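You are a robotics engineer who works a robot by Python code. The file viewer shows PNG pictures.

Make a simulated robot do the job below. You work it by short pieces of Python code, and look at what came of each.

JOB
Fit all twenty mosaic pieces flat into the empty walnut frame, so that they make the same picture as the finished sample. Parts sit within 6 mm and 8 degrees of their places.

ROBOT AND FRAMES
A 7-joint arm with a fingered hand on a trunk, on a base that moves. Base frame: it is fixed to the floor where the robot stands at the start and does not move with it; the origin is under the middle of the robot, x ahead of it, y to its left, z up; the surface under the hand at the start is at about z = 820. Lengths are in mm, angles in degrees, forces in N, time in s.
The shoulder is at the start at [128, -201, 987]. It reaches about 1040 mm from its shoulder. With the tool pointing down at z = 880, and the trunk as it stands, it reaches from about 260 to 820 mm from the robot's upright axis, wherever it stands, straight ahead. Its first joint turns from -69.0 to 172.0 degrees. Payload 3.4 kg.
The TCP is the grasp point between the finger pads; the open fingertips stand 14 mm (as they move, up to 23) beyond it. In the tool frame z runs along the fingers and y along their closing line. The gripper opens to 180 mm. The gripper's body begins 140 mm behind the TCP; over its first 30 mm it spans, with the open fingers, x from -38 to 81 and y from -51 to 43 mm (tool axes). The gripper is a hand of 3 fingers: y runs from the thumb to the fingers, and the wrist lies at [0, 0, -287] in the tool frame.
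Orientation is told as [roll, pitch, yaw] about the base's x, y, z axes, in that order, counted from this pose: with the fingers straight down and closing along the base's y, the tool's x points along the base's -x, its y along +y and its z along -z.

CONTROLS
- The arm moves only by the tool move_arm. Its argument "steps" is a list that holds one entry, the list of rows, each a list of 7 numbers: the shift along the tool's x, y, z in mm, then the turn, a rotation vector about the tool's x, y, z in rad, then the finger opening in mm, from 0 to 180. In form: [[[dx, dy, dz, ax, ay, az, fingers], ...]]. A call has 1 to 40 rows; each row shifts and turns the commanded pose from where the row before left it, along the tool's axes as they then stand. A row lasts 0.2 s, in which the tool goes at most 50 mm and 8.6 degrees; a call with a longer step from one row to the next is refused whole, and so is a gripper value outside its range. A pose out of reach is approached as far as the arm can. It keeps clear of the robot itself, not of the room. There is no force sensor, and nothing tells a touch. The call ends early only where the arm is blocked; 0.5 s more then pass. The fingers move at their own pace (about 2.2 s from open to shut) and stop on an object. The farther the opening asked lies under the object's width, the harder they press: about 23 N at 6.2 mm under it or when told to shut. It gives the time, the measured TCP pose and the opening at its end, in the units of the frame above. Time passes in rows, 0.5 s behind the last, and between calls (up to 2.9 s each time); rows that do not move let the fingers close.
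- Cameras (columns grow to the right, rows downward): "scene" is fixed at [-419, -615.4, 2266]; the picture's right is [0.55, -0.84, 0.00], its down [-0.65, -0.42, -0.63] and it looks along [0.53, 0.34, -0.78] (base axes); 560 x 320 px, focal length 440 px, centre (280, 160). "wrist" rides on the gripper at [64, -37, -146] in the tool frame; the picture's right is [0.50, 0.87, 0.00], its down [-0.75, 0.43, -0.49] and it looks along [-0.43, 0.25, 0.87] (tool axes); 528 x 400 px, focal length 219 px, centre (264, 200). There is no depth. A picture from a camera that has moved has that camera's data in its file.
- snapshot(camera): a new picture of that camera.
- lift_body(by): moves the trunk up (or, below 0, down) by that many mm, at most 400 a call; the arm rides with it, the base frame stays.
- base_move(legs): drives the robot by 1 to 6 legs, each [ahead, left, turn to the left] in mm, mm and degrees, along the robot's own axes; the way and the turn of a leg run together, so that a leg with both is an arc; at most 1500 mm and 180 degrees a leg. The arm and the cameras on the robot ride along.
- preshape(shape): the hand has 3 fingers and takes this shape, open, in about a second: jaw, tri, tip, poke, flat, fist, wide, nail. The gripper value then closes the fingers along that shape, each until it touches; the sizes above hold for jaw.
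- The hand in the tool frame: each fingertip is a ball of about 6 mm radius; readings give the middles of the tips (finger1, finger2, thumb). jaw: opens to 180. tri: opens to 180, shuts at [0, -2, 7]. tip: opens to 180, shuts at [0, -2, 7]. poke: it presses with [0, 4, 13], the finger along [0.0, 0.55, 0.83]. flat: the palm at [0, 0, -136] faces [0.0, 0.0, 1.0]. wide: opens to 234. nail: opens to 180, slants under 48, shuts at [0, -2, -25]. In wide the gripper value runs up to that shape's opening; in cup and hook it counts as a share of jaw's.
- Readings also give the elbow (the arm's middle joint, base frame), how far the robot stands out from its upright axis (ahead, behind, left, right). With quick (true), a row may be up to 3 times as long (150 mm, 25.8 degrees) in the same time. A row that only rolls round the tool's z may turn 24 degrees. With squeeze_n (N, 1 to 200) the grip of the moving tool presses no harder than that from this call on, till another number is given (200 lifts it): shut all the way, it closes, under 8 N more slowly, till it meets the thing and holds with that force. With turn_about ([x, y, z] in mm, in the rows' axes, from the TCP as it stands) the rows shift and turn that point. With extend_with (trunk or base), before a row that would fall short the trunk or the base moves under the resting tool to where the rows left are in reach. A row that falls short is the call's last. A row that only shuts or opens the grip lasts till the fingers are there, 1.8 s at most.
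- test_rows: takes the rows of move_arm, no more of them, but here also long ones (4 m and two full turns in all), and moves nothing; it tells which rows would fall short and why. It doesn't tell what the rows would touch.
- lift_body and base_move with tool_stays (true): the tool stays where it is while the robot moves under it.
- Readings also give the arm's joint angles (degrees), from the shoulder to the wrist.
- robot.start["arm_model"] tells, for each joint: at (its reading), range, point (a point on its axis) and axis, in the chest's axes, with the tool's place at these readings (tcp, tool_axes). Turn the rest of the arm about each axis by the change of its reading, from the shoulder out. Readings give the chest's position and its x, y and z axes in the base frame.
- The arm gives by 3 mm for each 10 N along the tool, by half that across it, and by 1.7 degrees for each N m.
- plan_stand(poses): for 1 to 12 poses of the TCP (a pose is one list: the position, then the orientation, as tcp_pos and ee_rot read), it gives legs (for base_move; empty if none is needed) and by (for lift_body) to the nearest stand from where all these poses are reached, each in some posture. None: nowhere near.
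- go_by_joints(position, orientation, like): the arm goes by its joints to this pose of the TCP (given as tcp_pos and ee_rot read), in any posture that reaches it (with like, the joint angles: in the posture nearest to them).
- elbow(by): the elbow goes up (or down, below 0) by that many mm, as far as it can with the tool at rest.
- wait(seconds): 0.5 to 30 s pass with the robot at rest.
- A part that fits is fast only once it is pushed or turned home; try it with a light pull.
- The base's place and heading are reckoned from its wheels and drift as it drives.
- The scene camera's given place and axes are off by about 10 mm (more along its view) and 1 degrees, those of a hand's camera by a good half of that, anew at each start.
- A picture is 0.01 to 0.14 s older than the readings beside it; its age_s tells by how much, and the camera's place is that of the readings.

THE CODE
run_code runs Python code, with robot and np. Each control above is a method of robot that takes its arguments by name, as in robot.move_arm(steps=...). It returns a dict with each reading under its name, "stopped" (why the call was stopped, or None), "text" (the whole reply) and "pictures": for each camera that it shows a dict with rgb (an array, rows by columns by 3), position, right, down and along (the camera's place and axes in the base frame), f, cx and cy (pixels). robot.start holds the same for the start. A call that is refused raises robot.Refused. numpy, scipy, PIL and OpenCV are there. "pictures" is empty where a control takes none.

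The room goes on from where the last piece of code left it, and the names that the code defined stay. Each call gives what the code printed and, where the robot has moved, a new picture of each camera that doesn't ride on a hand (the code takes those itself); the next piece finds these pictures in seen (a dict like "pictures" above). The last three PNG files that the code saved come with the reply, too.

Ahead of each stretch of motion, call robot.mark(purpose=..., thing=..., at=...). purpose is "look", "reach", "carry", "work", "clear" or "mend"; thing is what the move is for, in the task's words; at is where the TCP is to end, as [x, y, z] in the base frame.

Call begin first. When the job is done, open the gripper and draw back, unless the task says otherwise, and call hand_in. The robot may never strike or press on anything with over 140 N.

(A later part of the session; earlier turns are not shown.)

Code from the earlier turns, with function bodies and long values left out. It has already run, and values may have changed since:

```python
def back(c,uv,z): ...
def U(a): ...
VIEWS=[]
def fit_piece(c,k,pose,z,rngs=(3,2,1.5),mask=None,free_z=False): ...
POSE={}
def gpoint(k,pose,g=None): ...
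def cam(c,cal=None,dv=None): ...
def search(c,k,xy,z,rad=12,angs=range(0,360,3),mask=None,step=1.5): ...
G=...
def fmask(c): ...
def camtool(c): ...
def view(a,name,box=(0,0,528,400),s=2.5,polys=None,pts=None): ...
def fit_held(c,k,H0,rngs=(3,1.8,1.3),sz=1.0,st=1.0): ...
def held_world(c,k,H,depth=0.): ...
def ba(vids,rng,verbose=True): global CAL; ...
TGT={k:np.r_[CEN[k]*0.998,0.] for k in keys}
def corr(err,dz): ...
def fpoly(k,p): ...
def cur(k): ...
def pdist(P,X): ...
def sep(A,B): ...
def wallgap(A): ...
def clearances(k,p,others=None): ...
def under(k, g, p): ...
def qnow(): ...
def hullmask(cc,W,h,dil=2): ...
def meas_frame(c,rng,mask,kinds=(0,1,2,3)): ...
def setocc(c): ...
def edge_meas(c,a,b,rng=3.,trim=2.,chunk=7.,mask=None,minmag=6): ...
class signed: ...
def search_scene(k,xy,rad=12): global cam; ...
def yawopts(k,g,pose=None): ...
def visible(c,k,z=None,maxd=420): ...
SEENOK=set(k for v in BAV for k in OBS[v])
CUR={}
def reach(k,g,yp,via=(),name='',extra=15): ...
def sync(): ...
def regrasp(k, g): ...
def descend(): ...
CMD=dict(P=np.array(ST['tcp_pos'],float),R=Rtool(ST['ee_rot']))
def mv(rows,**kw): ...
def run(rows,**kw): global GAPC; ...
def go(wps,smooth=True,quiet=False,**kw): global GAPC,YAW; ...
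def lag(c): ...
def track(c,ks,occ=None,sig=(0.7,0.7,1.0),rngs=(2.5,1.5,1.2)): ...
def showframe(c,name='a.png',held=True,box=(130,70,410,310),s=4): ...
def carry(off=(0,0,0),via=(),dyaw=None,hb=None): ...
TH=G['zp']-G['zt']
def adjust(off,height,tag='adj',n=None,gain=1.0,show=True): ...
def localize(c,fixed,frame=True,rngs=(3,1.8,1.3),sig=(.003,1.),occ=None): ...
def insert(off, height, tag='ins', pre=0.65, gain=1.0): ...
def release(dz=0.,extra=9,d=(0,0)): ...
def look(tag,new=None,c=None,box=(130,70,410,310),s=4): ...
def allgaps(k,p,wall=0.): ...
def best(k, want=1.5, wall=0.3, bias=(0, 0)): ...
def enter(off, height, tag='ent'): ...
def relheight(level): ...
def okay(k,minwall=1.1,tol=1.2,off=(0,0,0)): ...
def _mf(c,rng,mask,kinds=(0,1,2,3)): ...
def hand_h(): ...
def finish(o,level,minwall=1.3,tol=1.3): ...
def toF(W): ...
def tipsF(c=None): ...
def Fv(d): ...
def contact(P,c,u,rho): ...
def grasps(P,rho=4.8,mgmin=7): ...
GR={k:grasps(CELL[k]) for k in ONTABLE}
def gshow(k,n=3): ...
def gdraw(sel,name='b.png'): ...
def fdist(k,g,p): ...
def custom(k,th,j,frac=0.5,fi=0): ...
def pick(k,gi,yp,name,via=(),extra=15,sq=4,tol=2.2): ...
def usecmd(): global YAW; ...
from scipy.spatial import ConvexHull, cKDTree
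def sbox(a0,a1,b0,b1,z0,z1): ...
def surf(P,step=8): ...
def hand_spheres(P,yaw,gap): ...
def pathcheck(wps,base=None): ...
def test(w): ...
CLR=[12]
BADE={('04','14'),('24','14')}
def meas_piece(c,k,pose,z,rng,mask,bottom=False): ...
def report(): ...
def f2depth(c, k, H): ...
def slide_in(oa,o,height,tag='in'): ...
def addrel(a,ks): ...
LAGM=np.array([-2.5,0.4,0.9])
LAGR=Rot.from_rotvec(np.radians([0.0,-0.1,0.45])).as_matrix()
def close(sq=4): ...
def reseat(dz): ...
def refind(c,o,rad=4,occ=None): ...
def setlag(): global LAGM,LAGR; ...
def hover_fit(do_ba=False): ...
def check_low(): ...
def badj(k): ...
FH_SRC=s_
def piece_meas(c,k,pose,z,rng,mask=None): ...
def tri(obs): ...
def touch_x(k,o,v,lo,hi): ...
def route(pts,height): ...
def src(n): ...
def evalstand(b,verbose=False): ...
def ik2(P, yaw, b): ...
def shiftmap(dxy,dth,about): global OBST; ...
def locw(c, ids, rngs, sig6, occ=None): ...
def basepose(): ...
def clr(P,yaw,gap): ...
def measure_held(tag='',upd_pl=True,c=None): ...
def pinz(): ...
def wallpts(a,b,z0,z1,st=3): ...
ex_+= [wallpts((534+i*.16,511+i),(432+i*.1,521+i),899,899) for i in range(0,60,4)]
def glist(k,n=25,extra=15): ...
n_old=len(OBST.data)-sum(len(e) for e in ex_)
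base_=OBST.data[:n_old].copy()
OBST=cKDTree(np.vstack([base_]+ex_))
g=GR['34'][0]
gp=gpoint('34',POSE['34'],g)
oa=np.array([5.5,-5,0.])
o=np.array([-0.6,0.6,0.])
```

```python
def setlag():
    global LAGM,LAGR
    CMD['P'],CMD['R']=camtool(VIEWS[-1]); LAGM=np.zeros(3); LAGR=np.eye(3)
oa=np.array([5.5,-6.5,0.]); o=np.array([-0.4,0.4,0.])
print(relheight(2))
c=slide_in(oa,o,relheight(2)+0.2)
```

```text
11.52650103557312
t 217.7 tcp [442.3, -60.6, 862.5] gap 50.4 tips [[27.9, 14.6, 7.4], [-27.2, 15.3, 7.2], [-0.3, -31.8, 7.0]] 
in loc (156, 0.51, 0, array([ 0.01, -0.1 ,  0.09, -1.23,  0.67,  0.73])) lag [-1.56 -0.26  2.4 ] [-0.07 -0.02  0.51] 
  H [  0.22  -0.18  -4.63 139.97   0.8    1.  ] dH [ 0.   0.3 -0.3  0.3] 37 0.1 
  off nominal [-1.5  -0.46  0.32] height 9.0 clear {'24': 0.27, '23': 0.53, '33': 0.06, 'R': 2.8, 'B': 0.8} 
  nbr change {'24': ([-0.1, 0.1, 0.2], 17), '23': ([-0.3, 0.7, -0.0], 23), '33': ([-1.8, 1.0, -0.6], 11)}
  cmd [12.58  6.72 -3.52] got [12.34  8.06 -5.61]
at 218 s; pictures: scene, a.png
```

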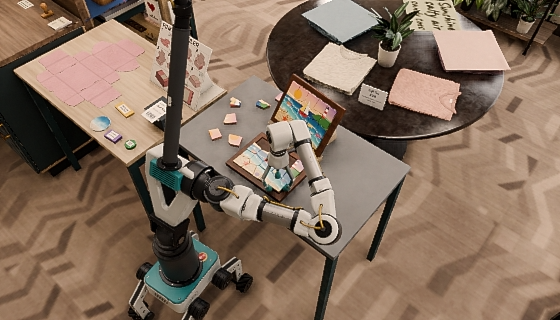

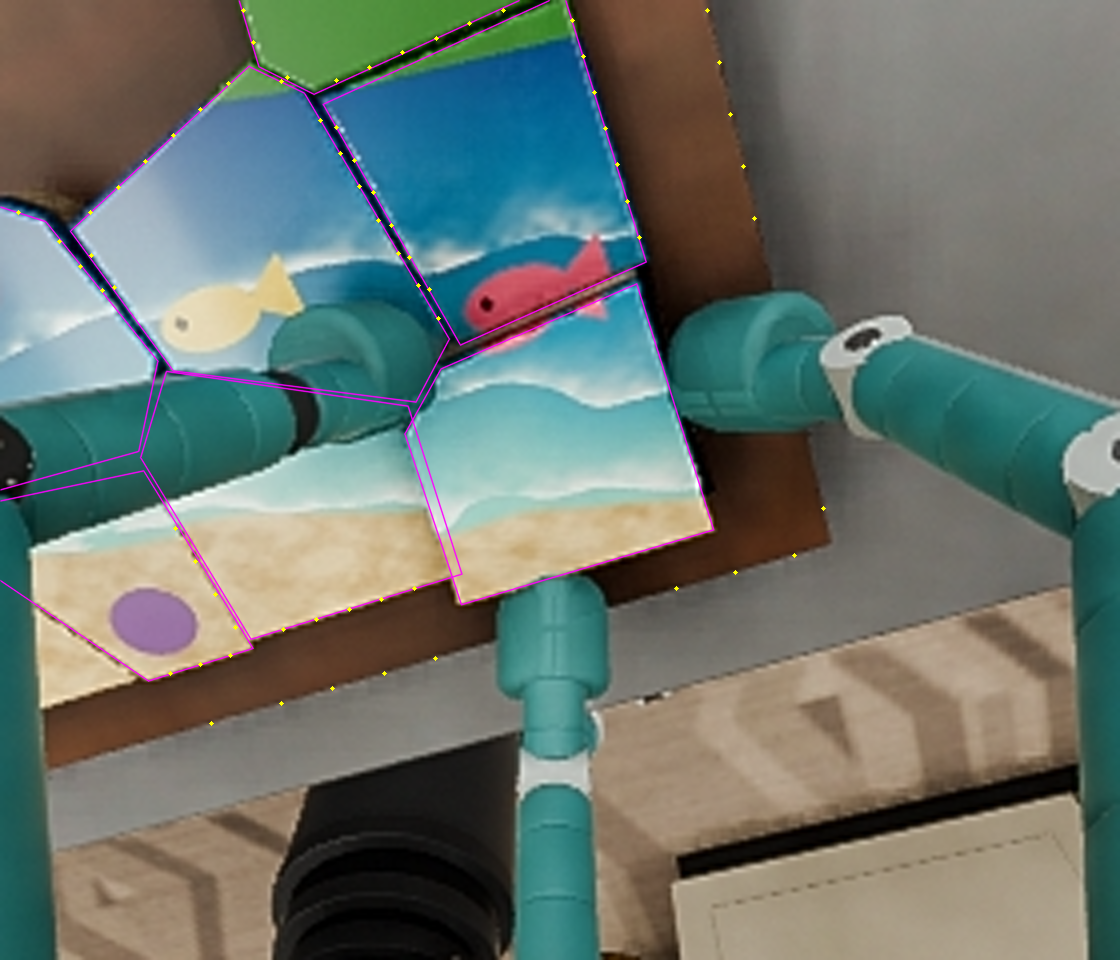

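```python
o=np.array([-0.8,0.7,0.3])
c=adjust(o,10.6)
finish(o,2,minwall=1.3,tol=1.3)
```

```text
t 218.4 tcp [443.1, -60.7, 864.6] gap 50.4 tips [[27.9, 14.6, 7.4], [-27.2, 15.3, 7.2], [-0.3, -31.8, 7.0]] 
adj loc (158, 0.46, 0, array([-0.01, -0.14,  0.09, -1.72,  0.61,  0.02])) lag [-1.75 -0.3   2.7 ] [-0.05 -0.12  0.52] 
  H [  0.22  -0.3   -4.57 139.72   0.77   0.77] dH [ 0.1 -0.  -0.2 -0.2] 37 0.09 
  off nominal [-0.83  0.61  0.07] height 11.0 clear {'24': -0.28, '23': 0.42, '33': 0.85, 'R': 2.23, 'B': 1.99} 
  nbr change {'24': ([0.0, 0.4, -0.2], 17), '23': ([-0.2, 0.2, -0.1], 21), '33': ([-0.3, 0.0, 0.0], 11)}
  cmd [ 1.05 -0.84  1.59] got [ 0.86 -0.9   1.88]
tcp over support 15.5
t 219.6 tcp [443.2, -60.8, 865.0] gap 59.5 tips [[30.5, 18.7, 7.0], [-30.4, 17.6, 7.6], [0.3, -36.1, 6.6]] 
rel34 loc (164, 0.41, 0, array([-0.01, -0.19,  0.04, -1.9 ,  0.55,  0.04])) lag [-1.72 -0.31  3.05] [-0.06 -0.18  0.47]
  flat check: top -0.83 tilt [0.1 0.5] 35 0.09
   24 off [0.82 0.26 0.22] change [-0.1  1.1 -0.1] (25, 3) 0.05 
   04 off [-1.09 -0.6   1.15] change [ 0.5  0.  -0.4] (3, 1) 0.13 NOT USED
   32 off [-0.78 -1.05  0.12] change [-1.2  0.3 -0.3] (9, 3) 0.05 
   22 off [-0.91  0.81  2.26] change [-0.6  0.1 -1.6] (8, 3) 0.2 
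   34 off [-0.86  0.3  -1.05] change [-0.  0. -0.] (26, 4) 0.2 
  clear {'24': 0.98, '23': 0.69, '33': 0.75, 'R': 1.79, 'B': 1.25}
drop shift [-0.04 -0.3  -1.12] in hand [0.23 0.21]
at 220 s; pictures: scene, a.png
```

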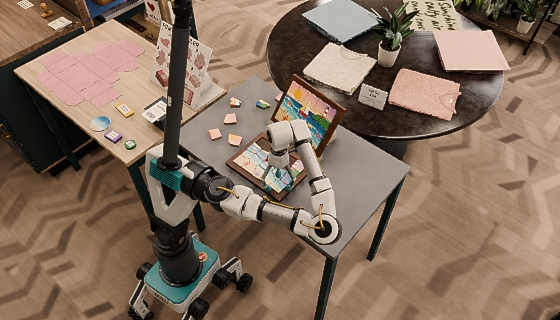

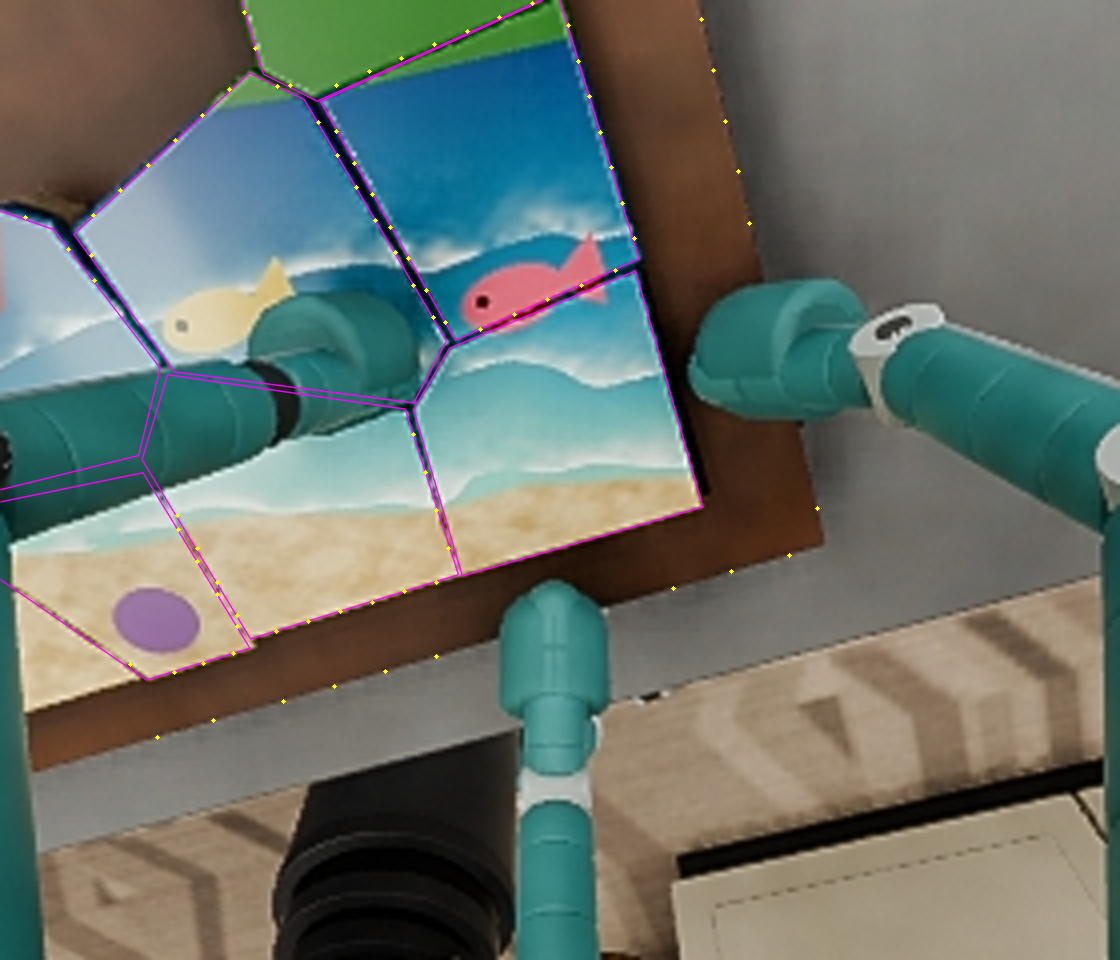

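```python
setlag(); CLR[0]=10
gshow('13',5); glist('13',8); o=best('13',1.5,0.0)
gdraw([('13',0),('12',0)]); gshow('12',4)
```

```text
13 # 0 th 70 sc 40.9 gap 40.2 [ 26.   0. -26.] dl 0.0 mg 11.3 gapn 171 to 10 under [0, 2, 2] [(60, 176.8, 182.5, -40, -38), (72, 56.8, 62.5, 80, 82), (180, 296.8, 302.5, -160, -158)]
13 # 20 th 104 sc 62.0 gap 48.0 [-8.  3.  5.] dl 0.0 mg -1.6 gapn 132 to 162 under [0, 2, 2] [(38, 90.8, 96.5, 47, 47), (94, 210.8, 216.5, -73, -73)]
13 # 21 th 4 sc 64.4 gap 43.2 [-15. -28.  40.] dl 0.0 mg 14.7 gapn 189 to 190 under [2, 0, 2] [(18, 110.8, 116.5, 26, 26), (114, 230.8, 236.5, -94, -94), (138, -9.2, -3.5, 146, 146)]
13 # 27 th 58 sc 65.0 gap 41.3 [ 38.  12. -14.] dl 0.0 mg 14.8 gapn 171 to 10 under [2, 0, 2] [(48, 164.8, 170.5, -29, -27), (84, 44.8, 50.5, 91, 93), (168, 284.8, 290.5, -149, -147)]
13 # 28 th 82 sc 65.1 gap 41.3 [ 14. -12. -38.] dl 0.0 mg 13.8 gapn 171 to 10 under [0, 2, 2] [(60, 68.8, 74.5, 68, 70), (72, 188.8, 194.5, -52, -50)]
0 th 70 sc 40.9 gap 40.2 [ 26.   0. -26.] dl 0.0 mg 11.3 gapn 171 to 10 yaw 56.8 clr [30, 69, 69] [0, 2, 2]
1 th 70 sc 44.7 gap 40.6 [ 26.   0. -26.] dl 3.0 mg 11.3 gapn 171 to 10 yaw 56.8 clr [32, 72, 72] [0, 2, 2]
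2 th 68 sc 44.9 gap 40.2 [ 28.   2. -24.] dl 0.0 mg 10.0 gapn 171 to 10 yaw 54.8 clr [30, 71, 71] [0, 0, 2]
3 th 72 sc 44.9 gap 40.2 [ 24.  -2. -28.] dl 0.0 mg 12.6 gapn 171 to 10 yaw 58.8 clr [30, 67, 67] [0, 2, 2]
4 th 68 sc 48.7 gap 40.6 [ 28.   2. -24.] dl 3.0 mg 10.1 gapn 171 to 10 yaw 54.8 clr [32, 74, 74] [0, 0, 2]
5 th 72 sc 48.7 gap 40.6 [ 24.  -2. -28.] dl 3.0 mg 12.5 gapn 171 to 10 yaw 58.8 clr [32, 70, 70] [0, 2, 2]
6 th 66 sc 48.9 gap 40.3 [ 30.   4. -22.] dl 0.0 mg 8.7 gapn 171 to 10 yaw 52.8 clr [30, 73, 73] [0, 0, 2]
7 th 74 sc 48.9 gap 40.3 [ 22.  -4. -30.] dl 0.0 mg 13.9 gapn 171 to 10 yaw 60.8 clr [30, 65, 65] [0, 2, 2]
best [-1.81  1.79  1.85] {'14': 4.1, '23': 2.66, '04': 1.28, '22': 1.33}
12 # 0 th 62 sc 18.0 gap 39.8 [  5.  15. -16.] dl 0.0 mg 18.2 gapn 141 to 356 under [0, 2, 2] [(68, 81.0, 54.5, 68, 98), (105, 201.0, 174.5, -52, -22)]
12 # 11 th 74 sc 40.0 gap 40.8 [ -7.   3. -28.] dl 0.0 mg 12.8 gapn 141 to 356 under [0, 2, 2] [(56, 93.0, 66.5, 56, 86), (117, 213.0, 186.5, -64, -34)]
12 # 12 th 50 sc 41.0 gap 41.1 [17. 27. -4.] dl 0.0 mg 14.8 gapn 141 to 356 under [0, 2, 2] [(80, 69.0, 42.5, 79, 110), (93, 189.0, 162.5, -41, -10), (213, 309.0, 282.5, -161, -130)]
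12 # 23 th 38 sc 65.5 gap 45.1 [29. 39.  8.] dl 0.0 mg 13.0 gapn 141 to 356 under [0, 2, 2] [(81, 177.0, 150.5, -29, 2), (92, 57.0, 30.5, 91, 122), (201, 297.0, 270.5, -149, -118)]
at 220 s; pictures: b.png
```

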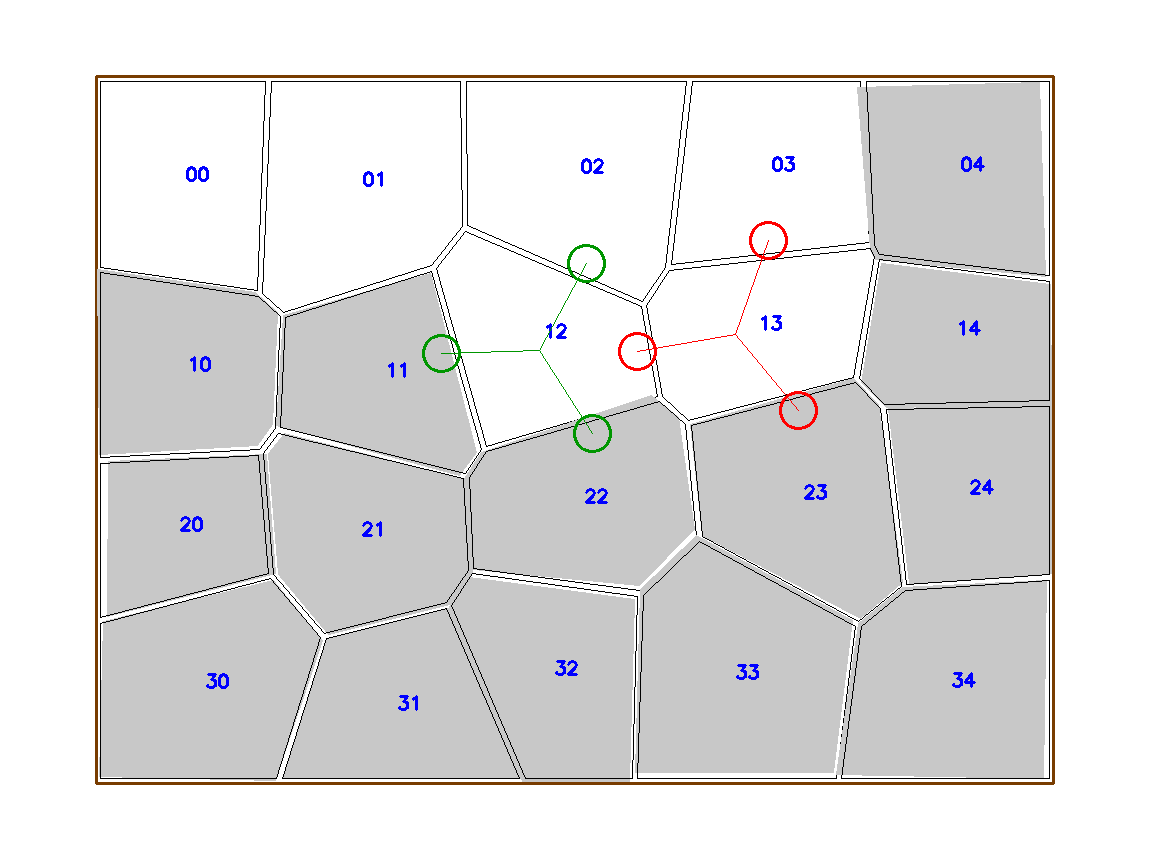

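```python
pick('13',0,56.8,'green hill with sky',via=[(640,225)]);
```

```text
sample clearance hand (36, 21, [803.0, 265.0, 872.0, 57.0]) forearm 91
rows 15 err [ 5.9 -0.8 -4.7] 0.0 t 223.1 gap 59.5 q [129.4, 11.1, -96.2, 56.8, -74.0, 98.0, 78.8]
13 search [0. 0. 0.] [0.98 0.76]
['12', '13'] (15, 0.79, 0, array([ 0.06, -0.05, -0.05,  1.08, -0.23,  0.51]))
low: offset in hand [-0.05  0.29 -4.95  0.05] z by readings -2.8 31 0.2
at 225 s; pictures: scene, a.png
```

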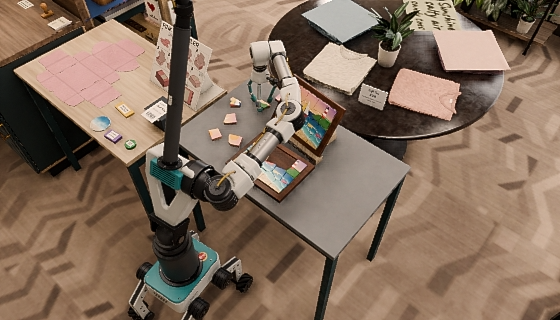

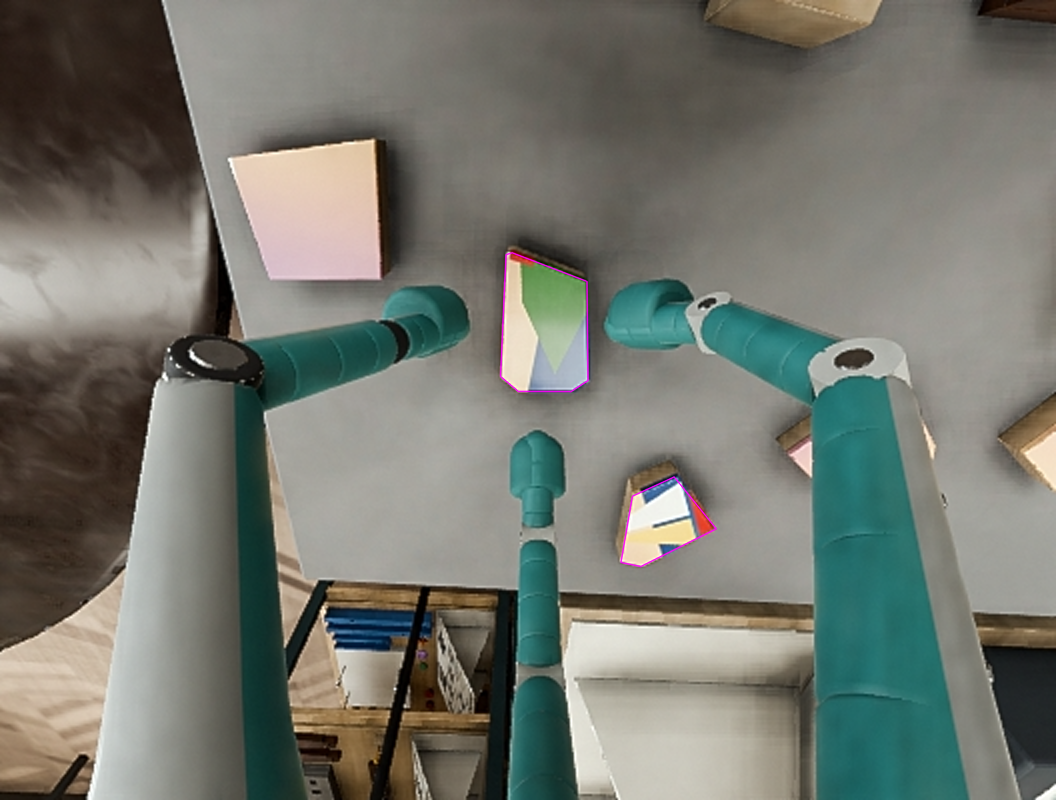

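```python
ch=VIEWS[-2]; cl=VIEWS[-1]
xy=back(cam(ch),np.array([158.,105.]),G['zp'])[:2]; b,alt=search(ch,'03',xy,G['zp'],6,range(0,360,3),fmask(ch),1.5); print(xy,b.round(2),alt.round(2))
POSE['03']=fit_piece(ch,'03',b[1:4],G['zp'],rngs=(2.5,1.6,1.3),mask=fmask(ch))[0]; SEENOK.add('03'); print(POSE['03'])
dv0=cl['dv'].copy(); z0=camtool(cl)[0]; print(localize(cl,['03','12','13'],rngs=(3,1.8,1.3),sig=(.002,2.)),z0,camtool(cl)[0],cl['tcp'],ch['tcp'],camtool(ch)[0])
CUR['d'][2]=-3.0
c=close(4)
```

```text
[887.53604624 205.11786902] [  1.22 889.04 206.62 357.     0.99   0.47] [  0.69 881.54 208.12 102.     0.51   0.37]
[888.50340971 207.10369735 356.66783372]
(63, 0.86, 3, array([ 0.11,  0.19,  0.03,  2.27, -0.46, -0.06])) [803.73374435 266.43037646 844.10899098] [804.59848844 266.29575104 843.75691171] [803.1 265.2 844. ] [809.  264.1 867.3] [808.34877118 265.17306742 867.22717075]
corrected on closing
t 226.2 tcp [802.3, 263.8, 841.1] gap 38.1 tips [[21.5, 13.8, 6.9], [-20.0, 12.4, 8.0], [0.4, -25.7, 7.5]] 
held [ -7.92  -4.6   -7.49 199.43  -0.97  -1.99] vs plan [-2.36 -1.18 -2.99 -0.57 -0.97 -1.99] 32 0.23 f2 depth px 4.9
at 226 s; pictures: scene, g.png
```

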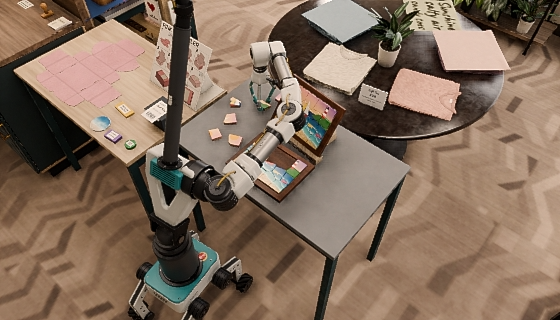

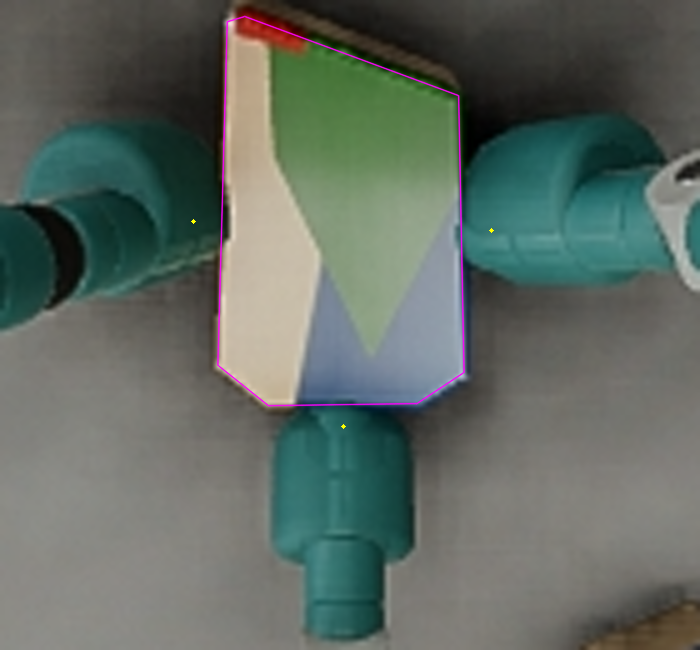

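```python
pinz(); k='13'
H0=CUR['H'].copy(); dz=CUR['Hz']-H0[2]; H0[:2]+=U(210)*dz*0.48; H0[2]=CUR['Hz']; H0[4:]=0
with signed(): H,n,e=fit_held(c,k,H0,rngs=(2,1.3),sz=0.25,st=1)
CUR['H']=H; print(H.round(2),e)
oa=np.array([-6,5,0.]); o=np.array([0.,-0.2,0.]); print(clearances('13',TGT['13']+oa),clearances('13',TGT['13']+o))
c=carry(oa,via=[(650,235)],dyaw=62.5,hb=TH+4.5)
```

```text
Hz -4.36
[ -8.58  -4.91  -4.99 198.89  -1.3    0.7 ] 0.3160820406146705
{'04': 4.64, '22': 1.02} {'14': 2.16, '23': 0.19, '04': -0.05, '22': 1.01}
sample clearance hand (31, 21, [799.0, 266.0, 843.0, 56.0]) forearm 76
rows 16 err [ 1.9 -0.8  0.4] -0.5 t 230.0 gap 39.4 q [134.2, 66.6, -87.9, 120.2, -70.5, 105.6, 83.0]
over loc (225, 0.46, 0, array([-0.04, -0.03,  0.11,  0.03,  1.  , -0.3 ])) lag [ 1.61 -0.21 -0.03] [-0.46 -0.18 -0.23] 
  H [ -8.68  -5.52  -5.54 199.44  -3.32  -0.27] dH [ 0.2 -0.5 -1.2  0.5] 32 0.19 
  off nominal [-5.5   7.57  0.29] height 18.2 clear {'04': 4.24, '22': 3.31} 
  nbr change {'24': ([-0.1, 0.1, 0.0], 25), '14': ([-0.3, 0.2, 0.1], 32), '23': ([-0.2, 0.4, -0.2], 13), '04': ([0.3, -0.3, -0.3], 30), '22': ([1.0, 0.3, 1.0], 14)}
at 230 s; pictures: scene, a.png
```

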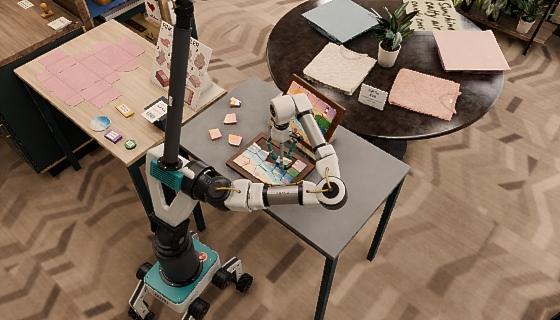

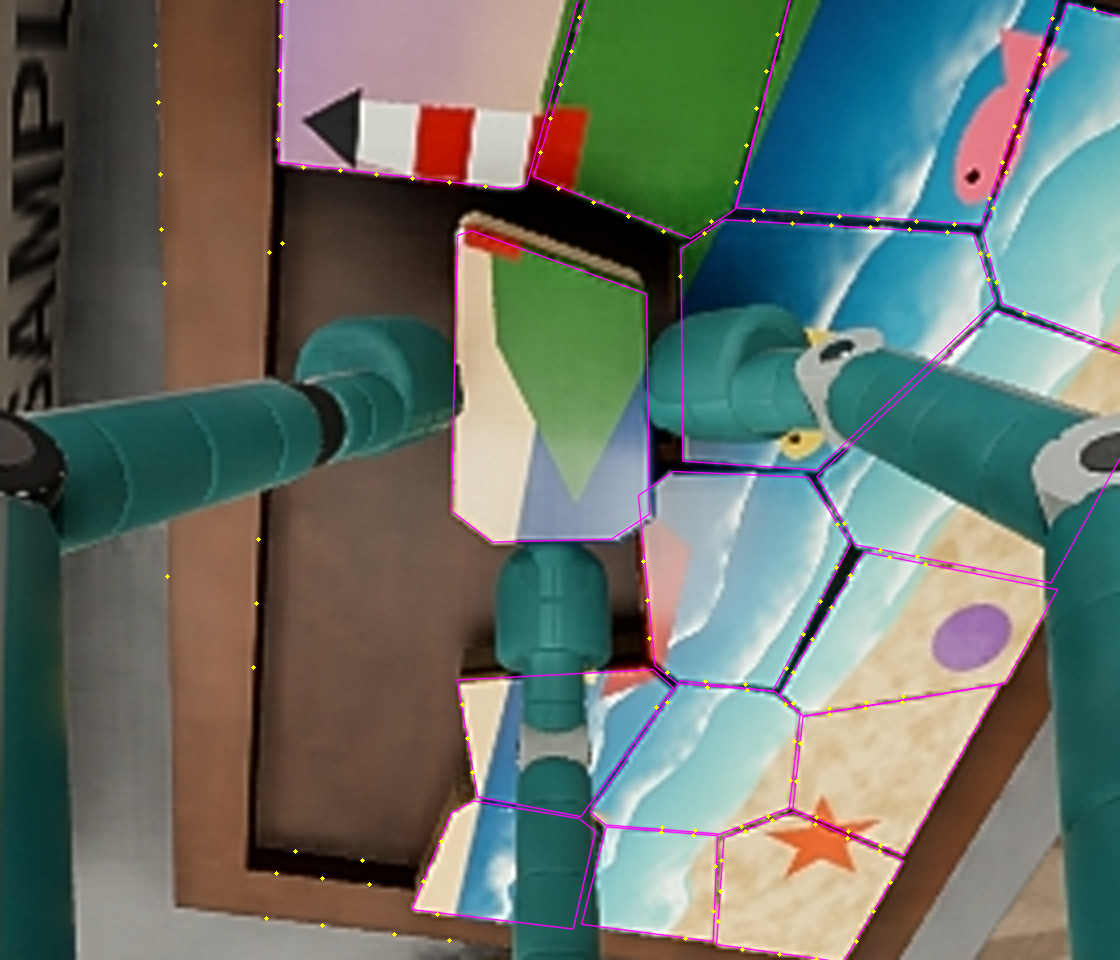

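```python
oa=(CUR['p']-TGT['13'])*[1,1,0]; o=np.array([0.,-0.3,0.])
for t_ in (0.25,0.5,0.75,1): print(clearances('13',TGT['13']+oa+(o-oa)*t_))
c=slide_in(oa,o,relheight(2)+0.5)
finish(o,2,tol=1.2)
```

```text
{'04': 2.93, '22': 2.69}
{'14': 5.53, '23': 4.28, '04': 1.7, '22': 2.07}
{'14': 3.84, '23': 2.01, '04': 0.48, '22': 1.46}
{'14': 2.14, '23': -0.25, '04': 0.09, '22': 0.93}
t 231.5 tcp [538.0, -11.5, 863.4] gap 39.3 tips [[22.0, 13.4, 7.6], [-20.0, 12.4, 8.0], [0.4, -25.7, 7.5]] 
in loc (234, 0.43, 0, array([-0.04, -0.08,  0.04, -0.53,  0.97, -0.07])) lag [ 1.53  0.48 -1.9 ] [-0.42 -0.24  0.  ] 
  H [ -8.64  -5.72  -5.52 199.12  -3.96  -0.81] dH [ 0.5  0.1 -1.2 -0.3] 32 0.24 
  off nominal [-0.73 -0.12 -0.09] height 8.7 clear {'14': 2.85, '23': 0.76, '04': 0.73, '22': 0.58} 
  nbr change {'24': ([0.1, -0.1, -0.1], 26), '14': ([-0.2, 0.3, 0.1], 28), '23': ([0.6, -0.7, 0.3], 16), '04': ([0.1, -0.0, -0.2], 31), '22': ([-0.2, -0.8, -0.5], 13)}
  cmd [-8.47 -4.43 -7.63] got [-8.54 -3.72 -9.52]
tcp over support 14.1
not released
at 231 s; pictures: scene, a.png
```

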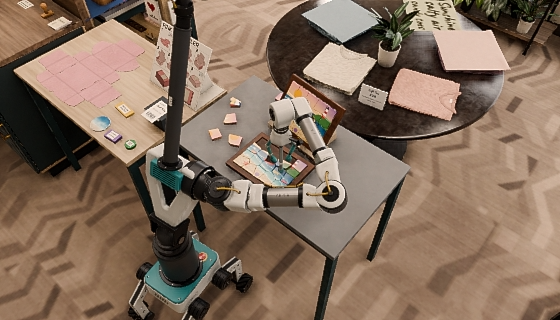

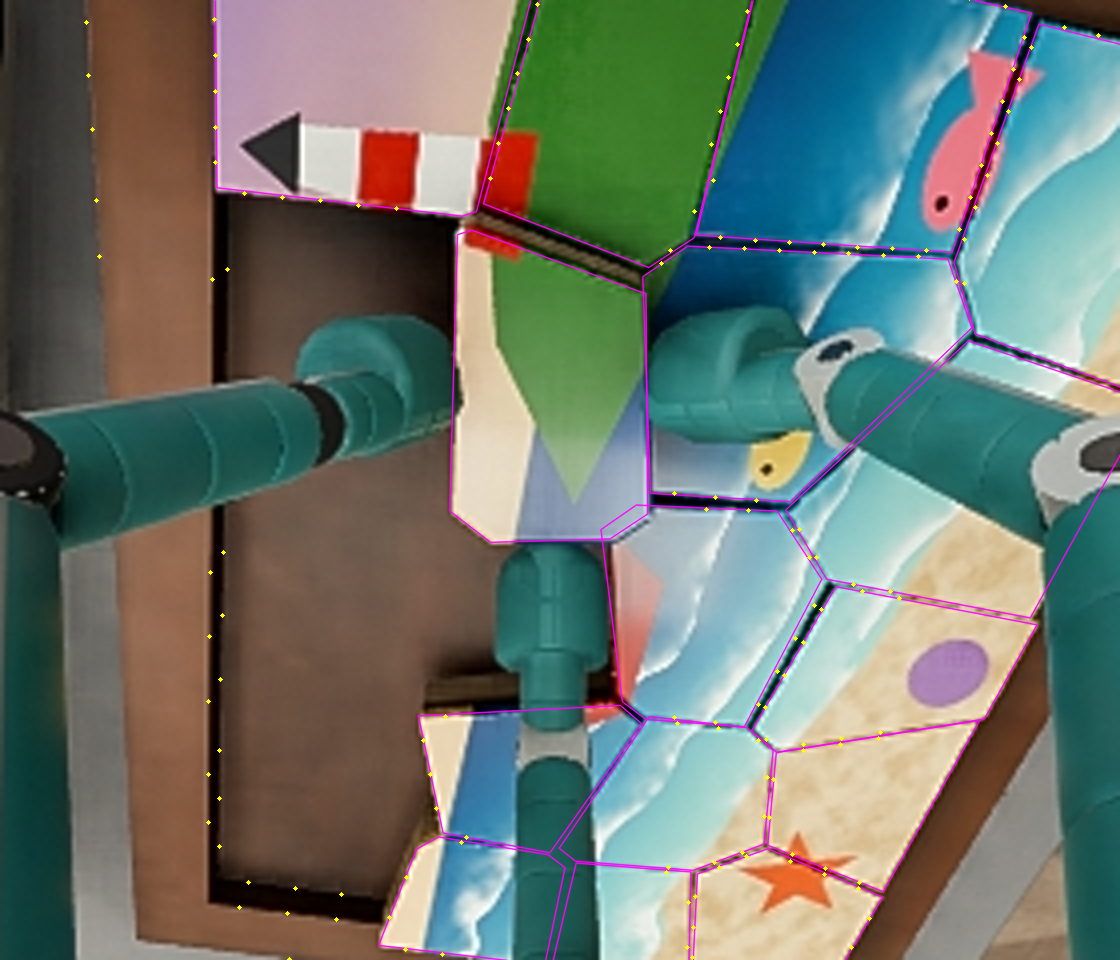

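```python
c=release(dz=1.3,d=(0.4,0))
```

```text
t 232.7 tcp [538.7, -13.6, 863.8] gap 47.5 tips [[25.8, 14.7, 7.3], [-27.8, 15.5, 7.0], [0.0, -29.7, 7.1]] 
rel13 loc (226, 0.47, 0, array([ 0.05, -0.13,  0.07, -1.  ,  0.14, -0.11])) lag [ 1.27 -0.33 -1.43] [-0.41 -0.17 -0.01]
  flat check: top -3.22 tilt [ 2.9 -1.4] 31 0.05
   21 off [-0.03  0.23 -0.03] change [-1.1  0.6  0.4] (9, 4) 0.24 
   30 off [-0.57  0.06 -1.3 ] change [-0.6  0.3 -0. ] (17, 5) 0.12 NOT USED
   11 off [-1.7  -0.29 -1.78] change [-0.7 -0.2 -0.4] (7, 3) 0.1 NOT USED
   23 off [ 0.85 -0.48  1.34] change [ 0.4 -0.9  0.2] (18, 5) 0.12 
   04 off [ 0.33 -0.04  1.74] change [1.5 0.9 0.7] (31, 3) 0.12 
   32 off [ 0.54 -1.23 -0.14] change [ 1.3 -0.2 -0.3] (16, 4) 0.23 
   22 off [-1.11 -0.16  0.98] change [-0.2 -1.  -1.3] (16, 6) 0.21 
   20 off [ 1.49  0.71 -1.51] change [-0.2  0.6 -1.1] (5, 3) 0.15 NOT USED
   33 off [-0.34  0.47  1.25] change [ 0.3 -0.9  1.1] (7, 3) 0.07 NOT USED
   34 off [ 0.02 -0.59 -0.66] change [ 0.9 -0.9  0.4] (29, 4) 0.11 
   13 off [0.33 1.59 0.33] change [0. 0. 0.] (22, 6) 0.26 
  clear {'14': 2.01, '23': 3.14, '04': 0.89, '22': 3.52}
drop shift [1.06 1.71 0.42] in hand [-0.43 -1.96]
at 233 s; pictures: scene, a.png
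```

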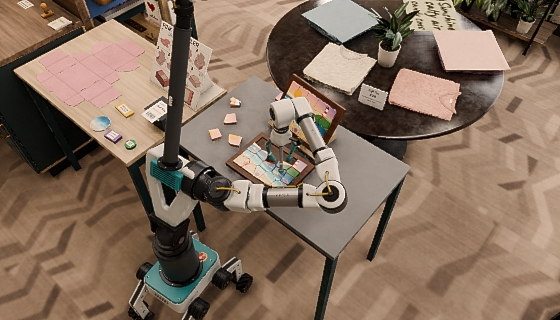

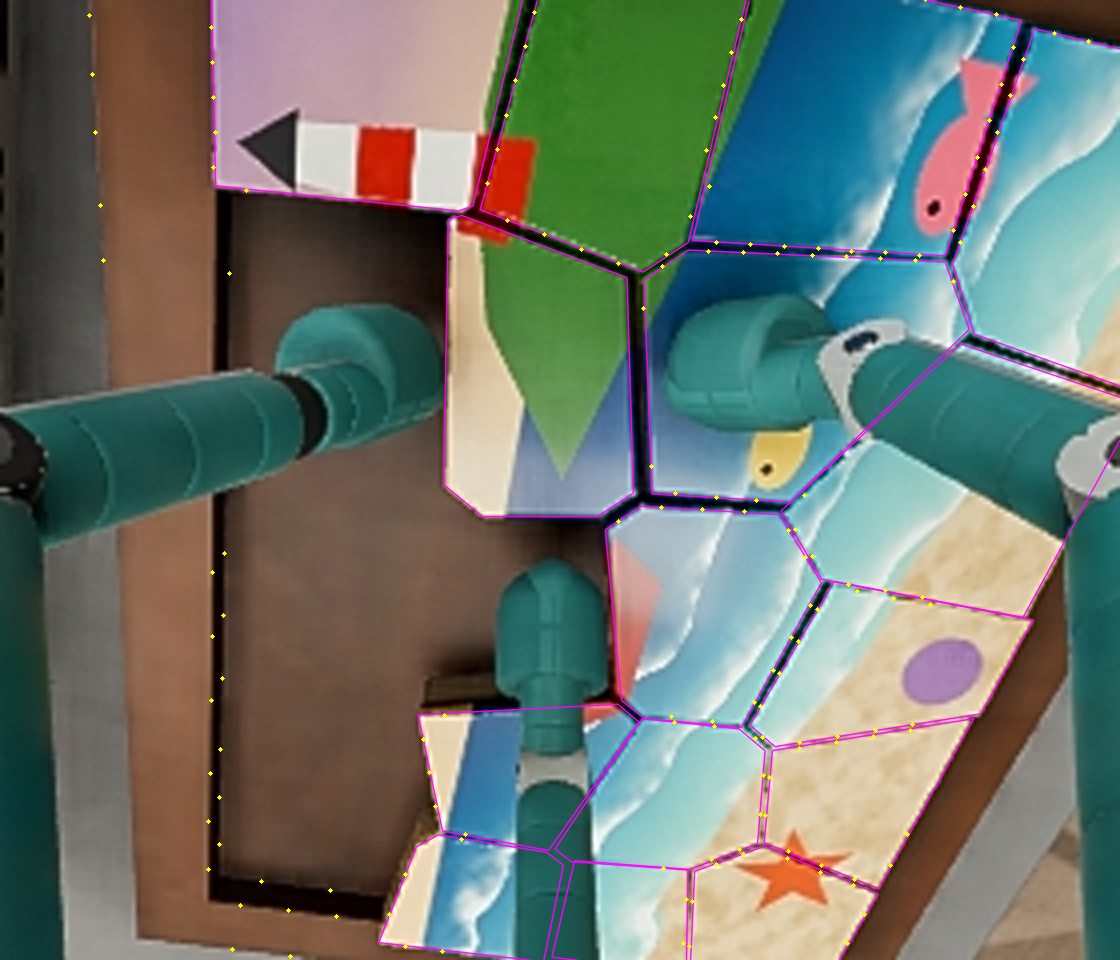

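```python
setlag(); glist('12',2)
for oa in ([-1,5,0],[-1.5,6,0],[-1,7,0],[0,-0.3,0]): print(oa,clearances('12',TGT['12']+oa))
pick('12',0,81.0,'sails',via=[(625,215)]);
```

```text
0 th 62 sc 18.0 gap 39.8 [  5.  15. -16.] dl 0.0 mg 18.2 gapn 141 to 356 yaw 81.0 clr [31, 19, 31] [0, 2, 2]
1 th 64 sc 19.6 gap 39.8 [  3.  13. -18.] dl 0.0 mg 18.3 gapn 141 to 356 yaw 83.0 clr [32, 17, 32] [0, 2, 2]
[-1, 5, 0] {'11': 2.22, '22': 5.85, '13': 2.0}
[-1.5, 6, 0] {'11': 2.02, '13': 2.31}
[-1, 7, 0] {'11': 2.77, '13': 1.64}
[0, -0.3, 0] {'11': 1.73, '22': 0.48, '13': 1.96}
sample clearance hand (30, 4, [742.0, 374.0, 872.0, 81.0]) forearm 50
rows 13 err [-0.  -2.1  0.9] -0.3 t 235.9 gap 56.4 q [129.9, 1.8, -92.5, 59.5, -72.9, 97.8, 67.6]
12 search [ 0. -2. -2.] [0.93 0.94]
['00', '01', '02', '12'] (23, 0.39, 0, array([ 0.03, -0.01, -0.08, -1.37,  0.54, -0.31]))
low: offset in hand [-2.68  1.23 -1.31 -0.38] z by readings -0.02 34 0.27
corrected on closing
t 238.7 tcp [740.9, 371.6, 840.8] gap 40.2 tips [[20.9, 13.6, 7.1], [-22.0, 13.3, 6.5], [-0.3, -26.1, 7.1]] 
held [  1.3   -3.9   -5.64 206.33  -5.68  -5.99] vs plan [ 0.57 -0.36 -1.14 -1.67 -5.68 -5.99] 33 0.15 f2 depth px 3.5
at 239 s; pictures: scene, a.png, g.png
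```

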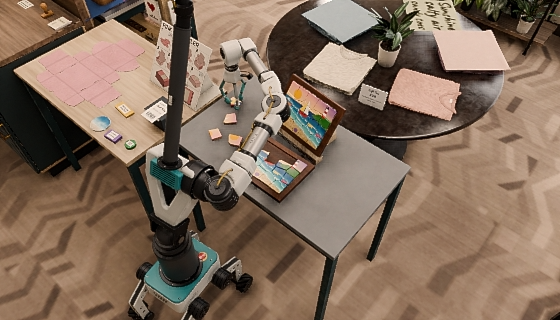

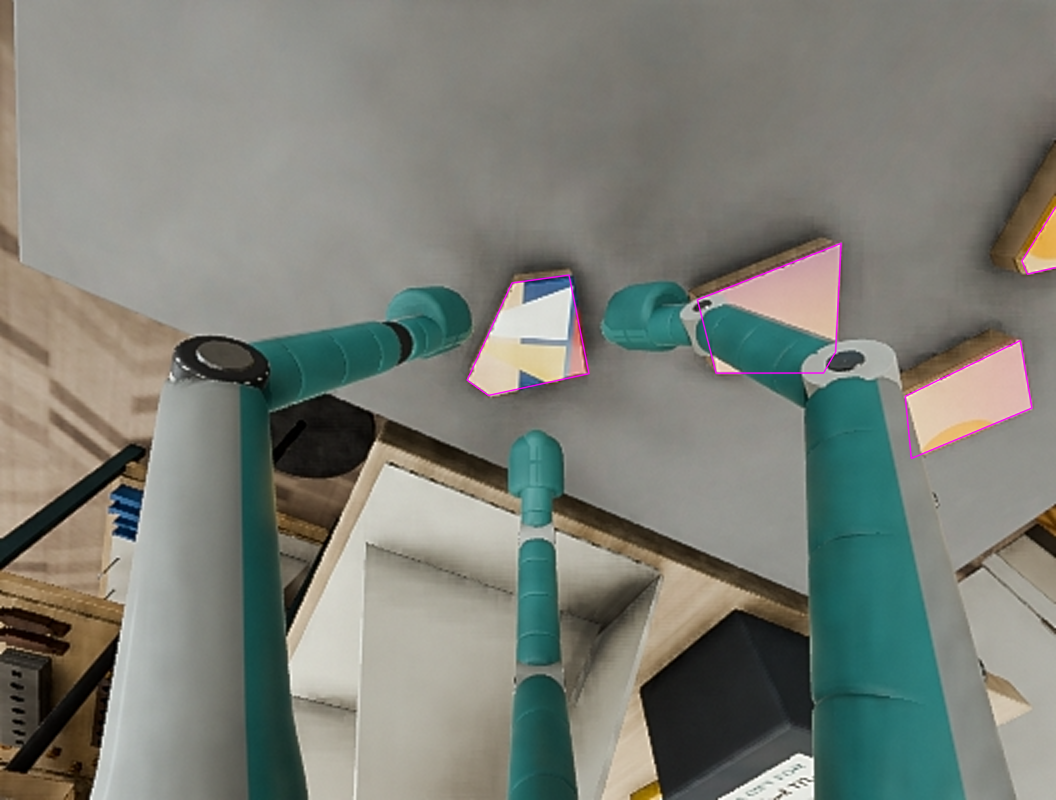

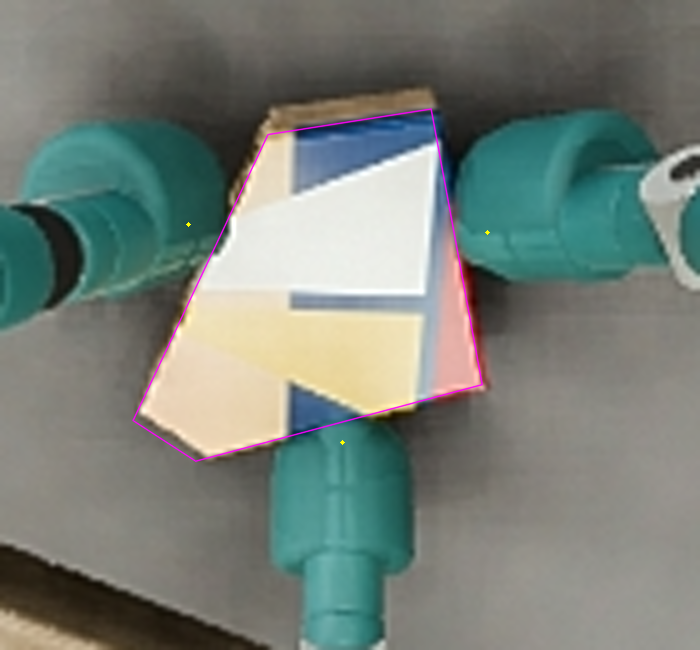

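```python
pinz(); k='12'; c=VIEWS[-1]
H0=CUR['H'].copy(); dz=CUR['Hz']-H0[2]; H0[:2]+=U(210)*dz*0.48; H0[2]=CUR['Hz']; H0[4:]=0
with signed(): H,n,e=fit_held(c,k,H0,rngs=(2,1.3),sz=0.25,st=0.5)
print(H.round(2),n,e); CUR['H']=H
view(len(VIEWS)-1,'g.png',box=(215,135,315,230),s=10,polys=[held_world(c,k,H)])
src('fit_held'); print(FH_SRC); print(BADE)
```

```text
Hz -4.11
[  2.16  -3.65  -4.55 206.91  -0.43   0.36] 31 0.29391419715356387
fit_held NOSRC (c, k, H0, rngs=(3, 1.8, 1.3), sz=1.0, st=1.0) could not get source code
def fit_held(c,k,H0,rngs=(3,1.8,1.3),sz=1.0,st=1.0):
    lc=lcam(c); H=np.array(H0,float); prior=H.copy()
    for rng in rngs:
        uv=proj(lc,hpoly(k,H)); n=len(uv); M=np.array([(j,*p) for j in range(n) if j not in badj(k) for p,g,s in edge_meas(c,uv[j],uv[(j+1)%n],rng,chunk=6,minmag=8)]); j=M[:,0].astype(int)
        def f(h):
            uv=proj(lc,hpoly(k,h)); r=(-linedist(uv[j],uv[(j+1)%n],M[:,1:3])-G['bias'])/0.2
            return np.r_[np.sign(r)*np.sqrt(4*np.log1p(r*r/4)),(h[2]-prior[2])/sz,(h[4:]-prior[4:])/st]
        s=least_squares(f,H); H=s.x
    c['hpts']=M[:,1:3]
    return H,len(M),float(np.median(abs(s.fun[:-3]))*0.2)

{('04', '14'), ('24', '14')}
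at 239 s; pictures: g.png
```

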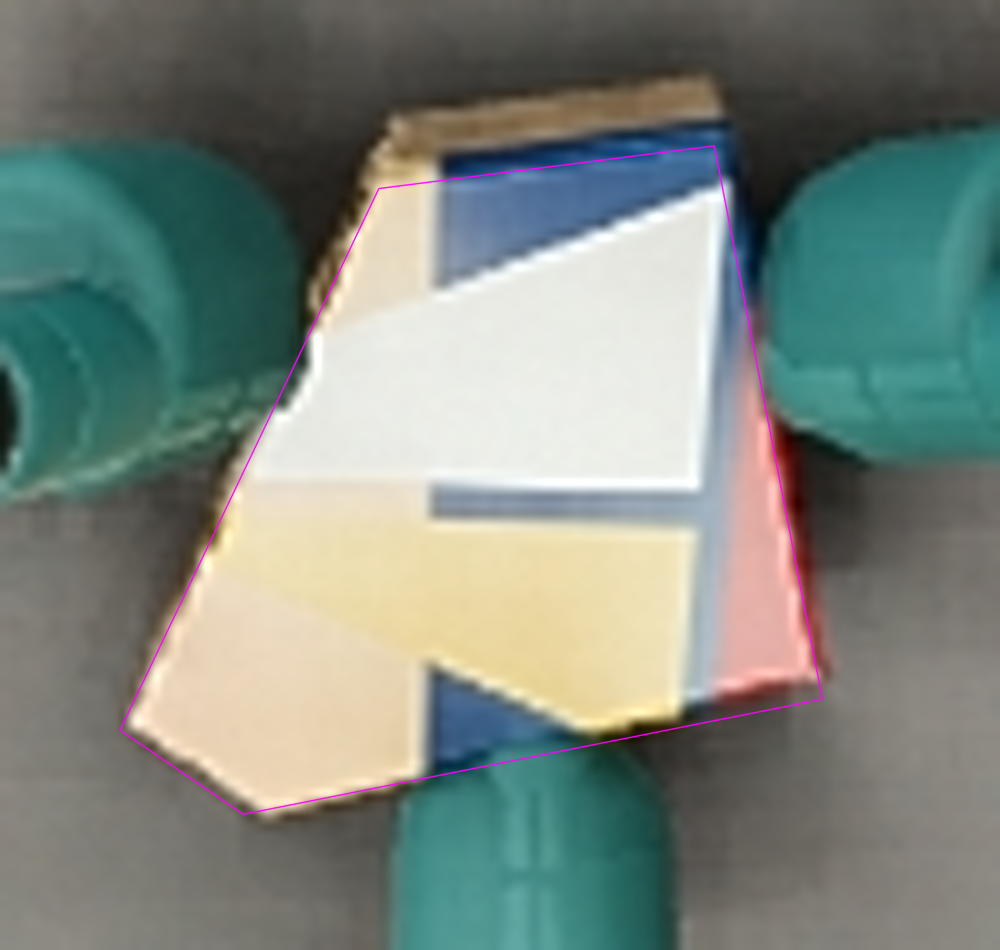

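```python
oa=np.array([-2,8,0.]); o=np.array([0.,-0.3,0.]); print(clearances('12',TGT['12']+oa))
c=carry(oa,via=[(630,220)],dyaw=54.5,hb=TH+4.5)
```

```text
{'11': 2.09, '13': 2.45}
sample clearance hand (35, 4, [739.0, 372.0, 840.0, 80.0]) forearm 49
rows 15 err [-0.6  0.4  1.8] 0.0 t 242.1 gap 40.3 q [135.0, 60.4, -89.2, 120.0, -68.7, 102.6, 96.4]
over loc (259, 0.44, 0, array([-0.1 , -0.05,  0.06, -0.12,  0.02,  0.48])) lag [-0.54  0.3   1.62] [0.04 0.26 0.2 ] 
  H [  1.77  -4.55  -4.65 207.57  -5.84   0.42] dH [-0.2 -0.8 -0.5  0.7] 33 0.26 
  off nominal [-1.13  8.61  0.86] height 20.2 clear {'11': 2.85, '13': 1.09} 
  nbr change {'21': ([-0.1, -0.3, -0.5], 20), '11': ([-0.7, 0.9, 0.1], 7), '23': ([-0.0, 0.1, -0.5], 40), '22': ([0.5, 0.3, -0.1], 14), '13': ([-0.1, -0.3, 0.2], 29)}
at 242 s; pictures: scene, a.png
```

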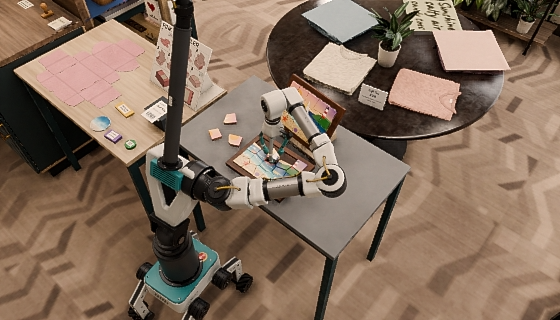

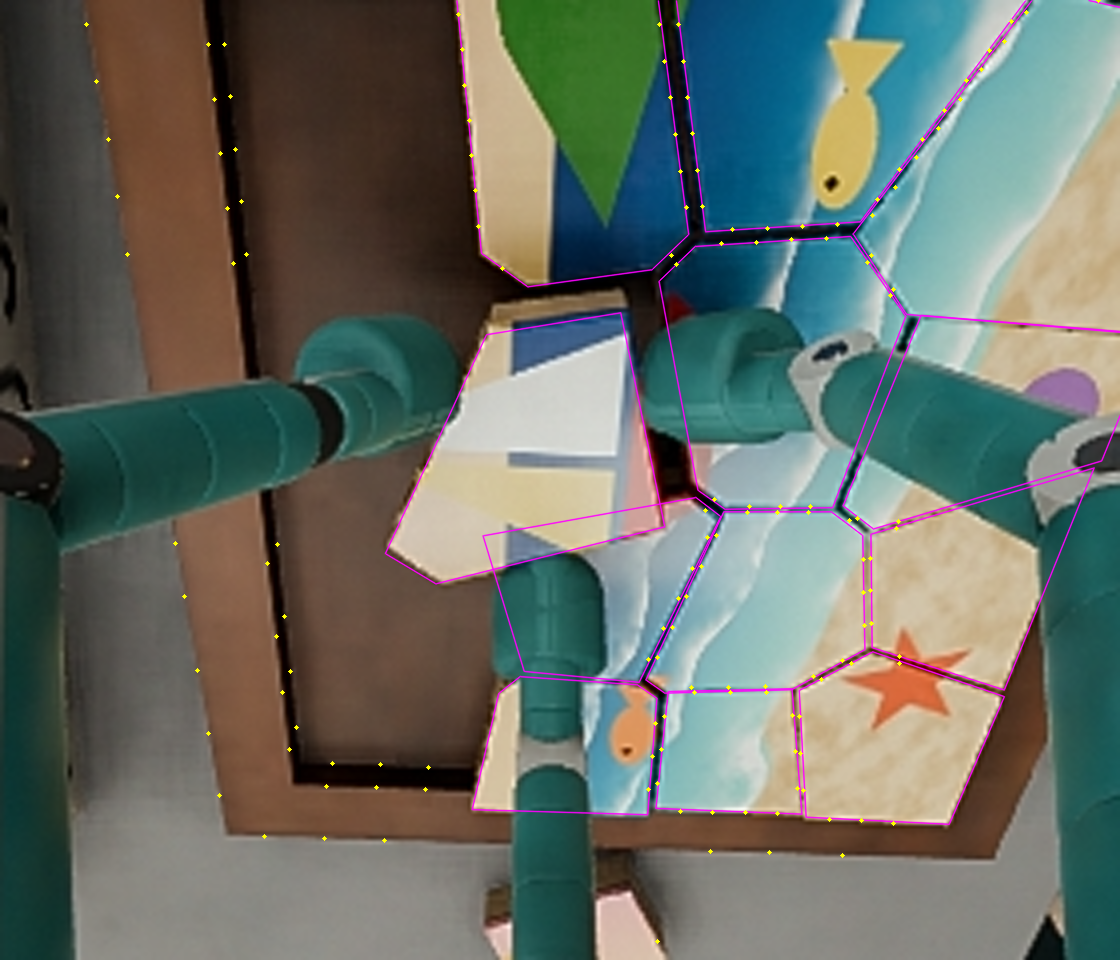

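```python
for v in (8,10,12,14,18):
    b=max(((min(clearances('12',TGT['12']+[u,v,0]).values(),default=6),u) for u in np.arange(-7,2,0.25))); print(v,b)
oa=np.array([-2.4,8.6,0.]); o=np.array([-0.4,-0.3,0.]); print(clearances('12',TGT['12']+oa),clearances('12',TGT['12']+o))
c=adjust(oa,15.8)
```

```text
8 (2.09, np.float64(-2.0))
10 (2.15, np.float64(-2.5))
12 (2.24, np.float64(-2.75))
14 (2.38, np.float64(-3.25))
18 (2.66, np.float64(-4.25))
{'11': 1.87, '13': 2.5} {'11': 1.35, '22': 0.45, '13': 2.11}
t 242.8 tcp [548.6, 35.6, 868.5] gap 40.3 tips [[20.4, 12.0, 7.0], [-22.7, 11.9, 6.8], [-0.3, -26.1, 7.1]] 
adj loc (272, 0.4, 0, array([ 0.02, -0.03, -0.  , -0.89,  1.08, -0.19])) lag [-0.22  0.16  2.02] [0.1  0.38 0.04] 
  H [  1.74  -4.58  -4.29 207.26  -7.63  -0.01] dH [ 0.2  0.1 -0.2 -0.3] 32 0.15 
  off nominal [-2.19  9.18 -0.45] height 16.6 clear {'11': 2.35, '13': 2.25} 
  nbr change {'21': ([-0.2, -0.5, -0.4], 19), '11': ([-0.7, 0.9, 0.3], 7), '23': ([0.0, -0.0, 0.0], 40), '22': ([0.0, -0.0, 0.3], 14), '13': ([0.0, -0.0, 0.0], 33)}
  cmd [ 0.17  1.34 -4.42] got [ 0.54  1.19 -4.02]
at 243 s; pictures: scene, a.png
```

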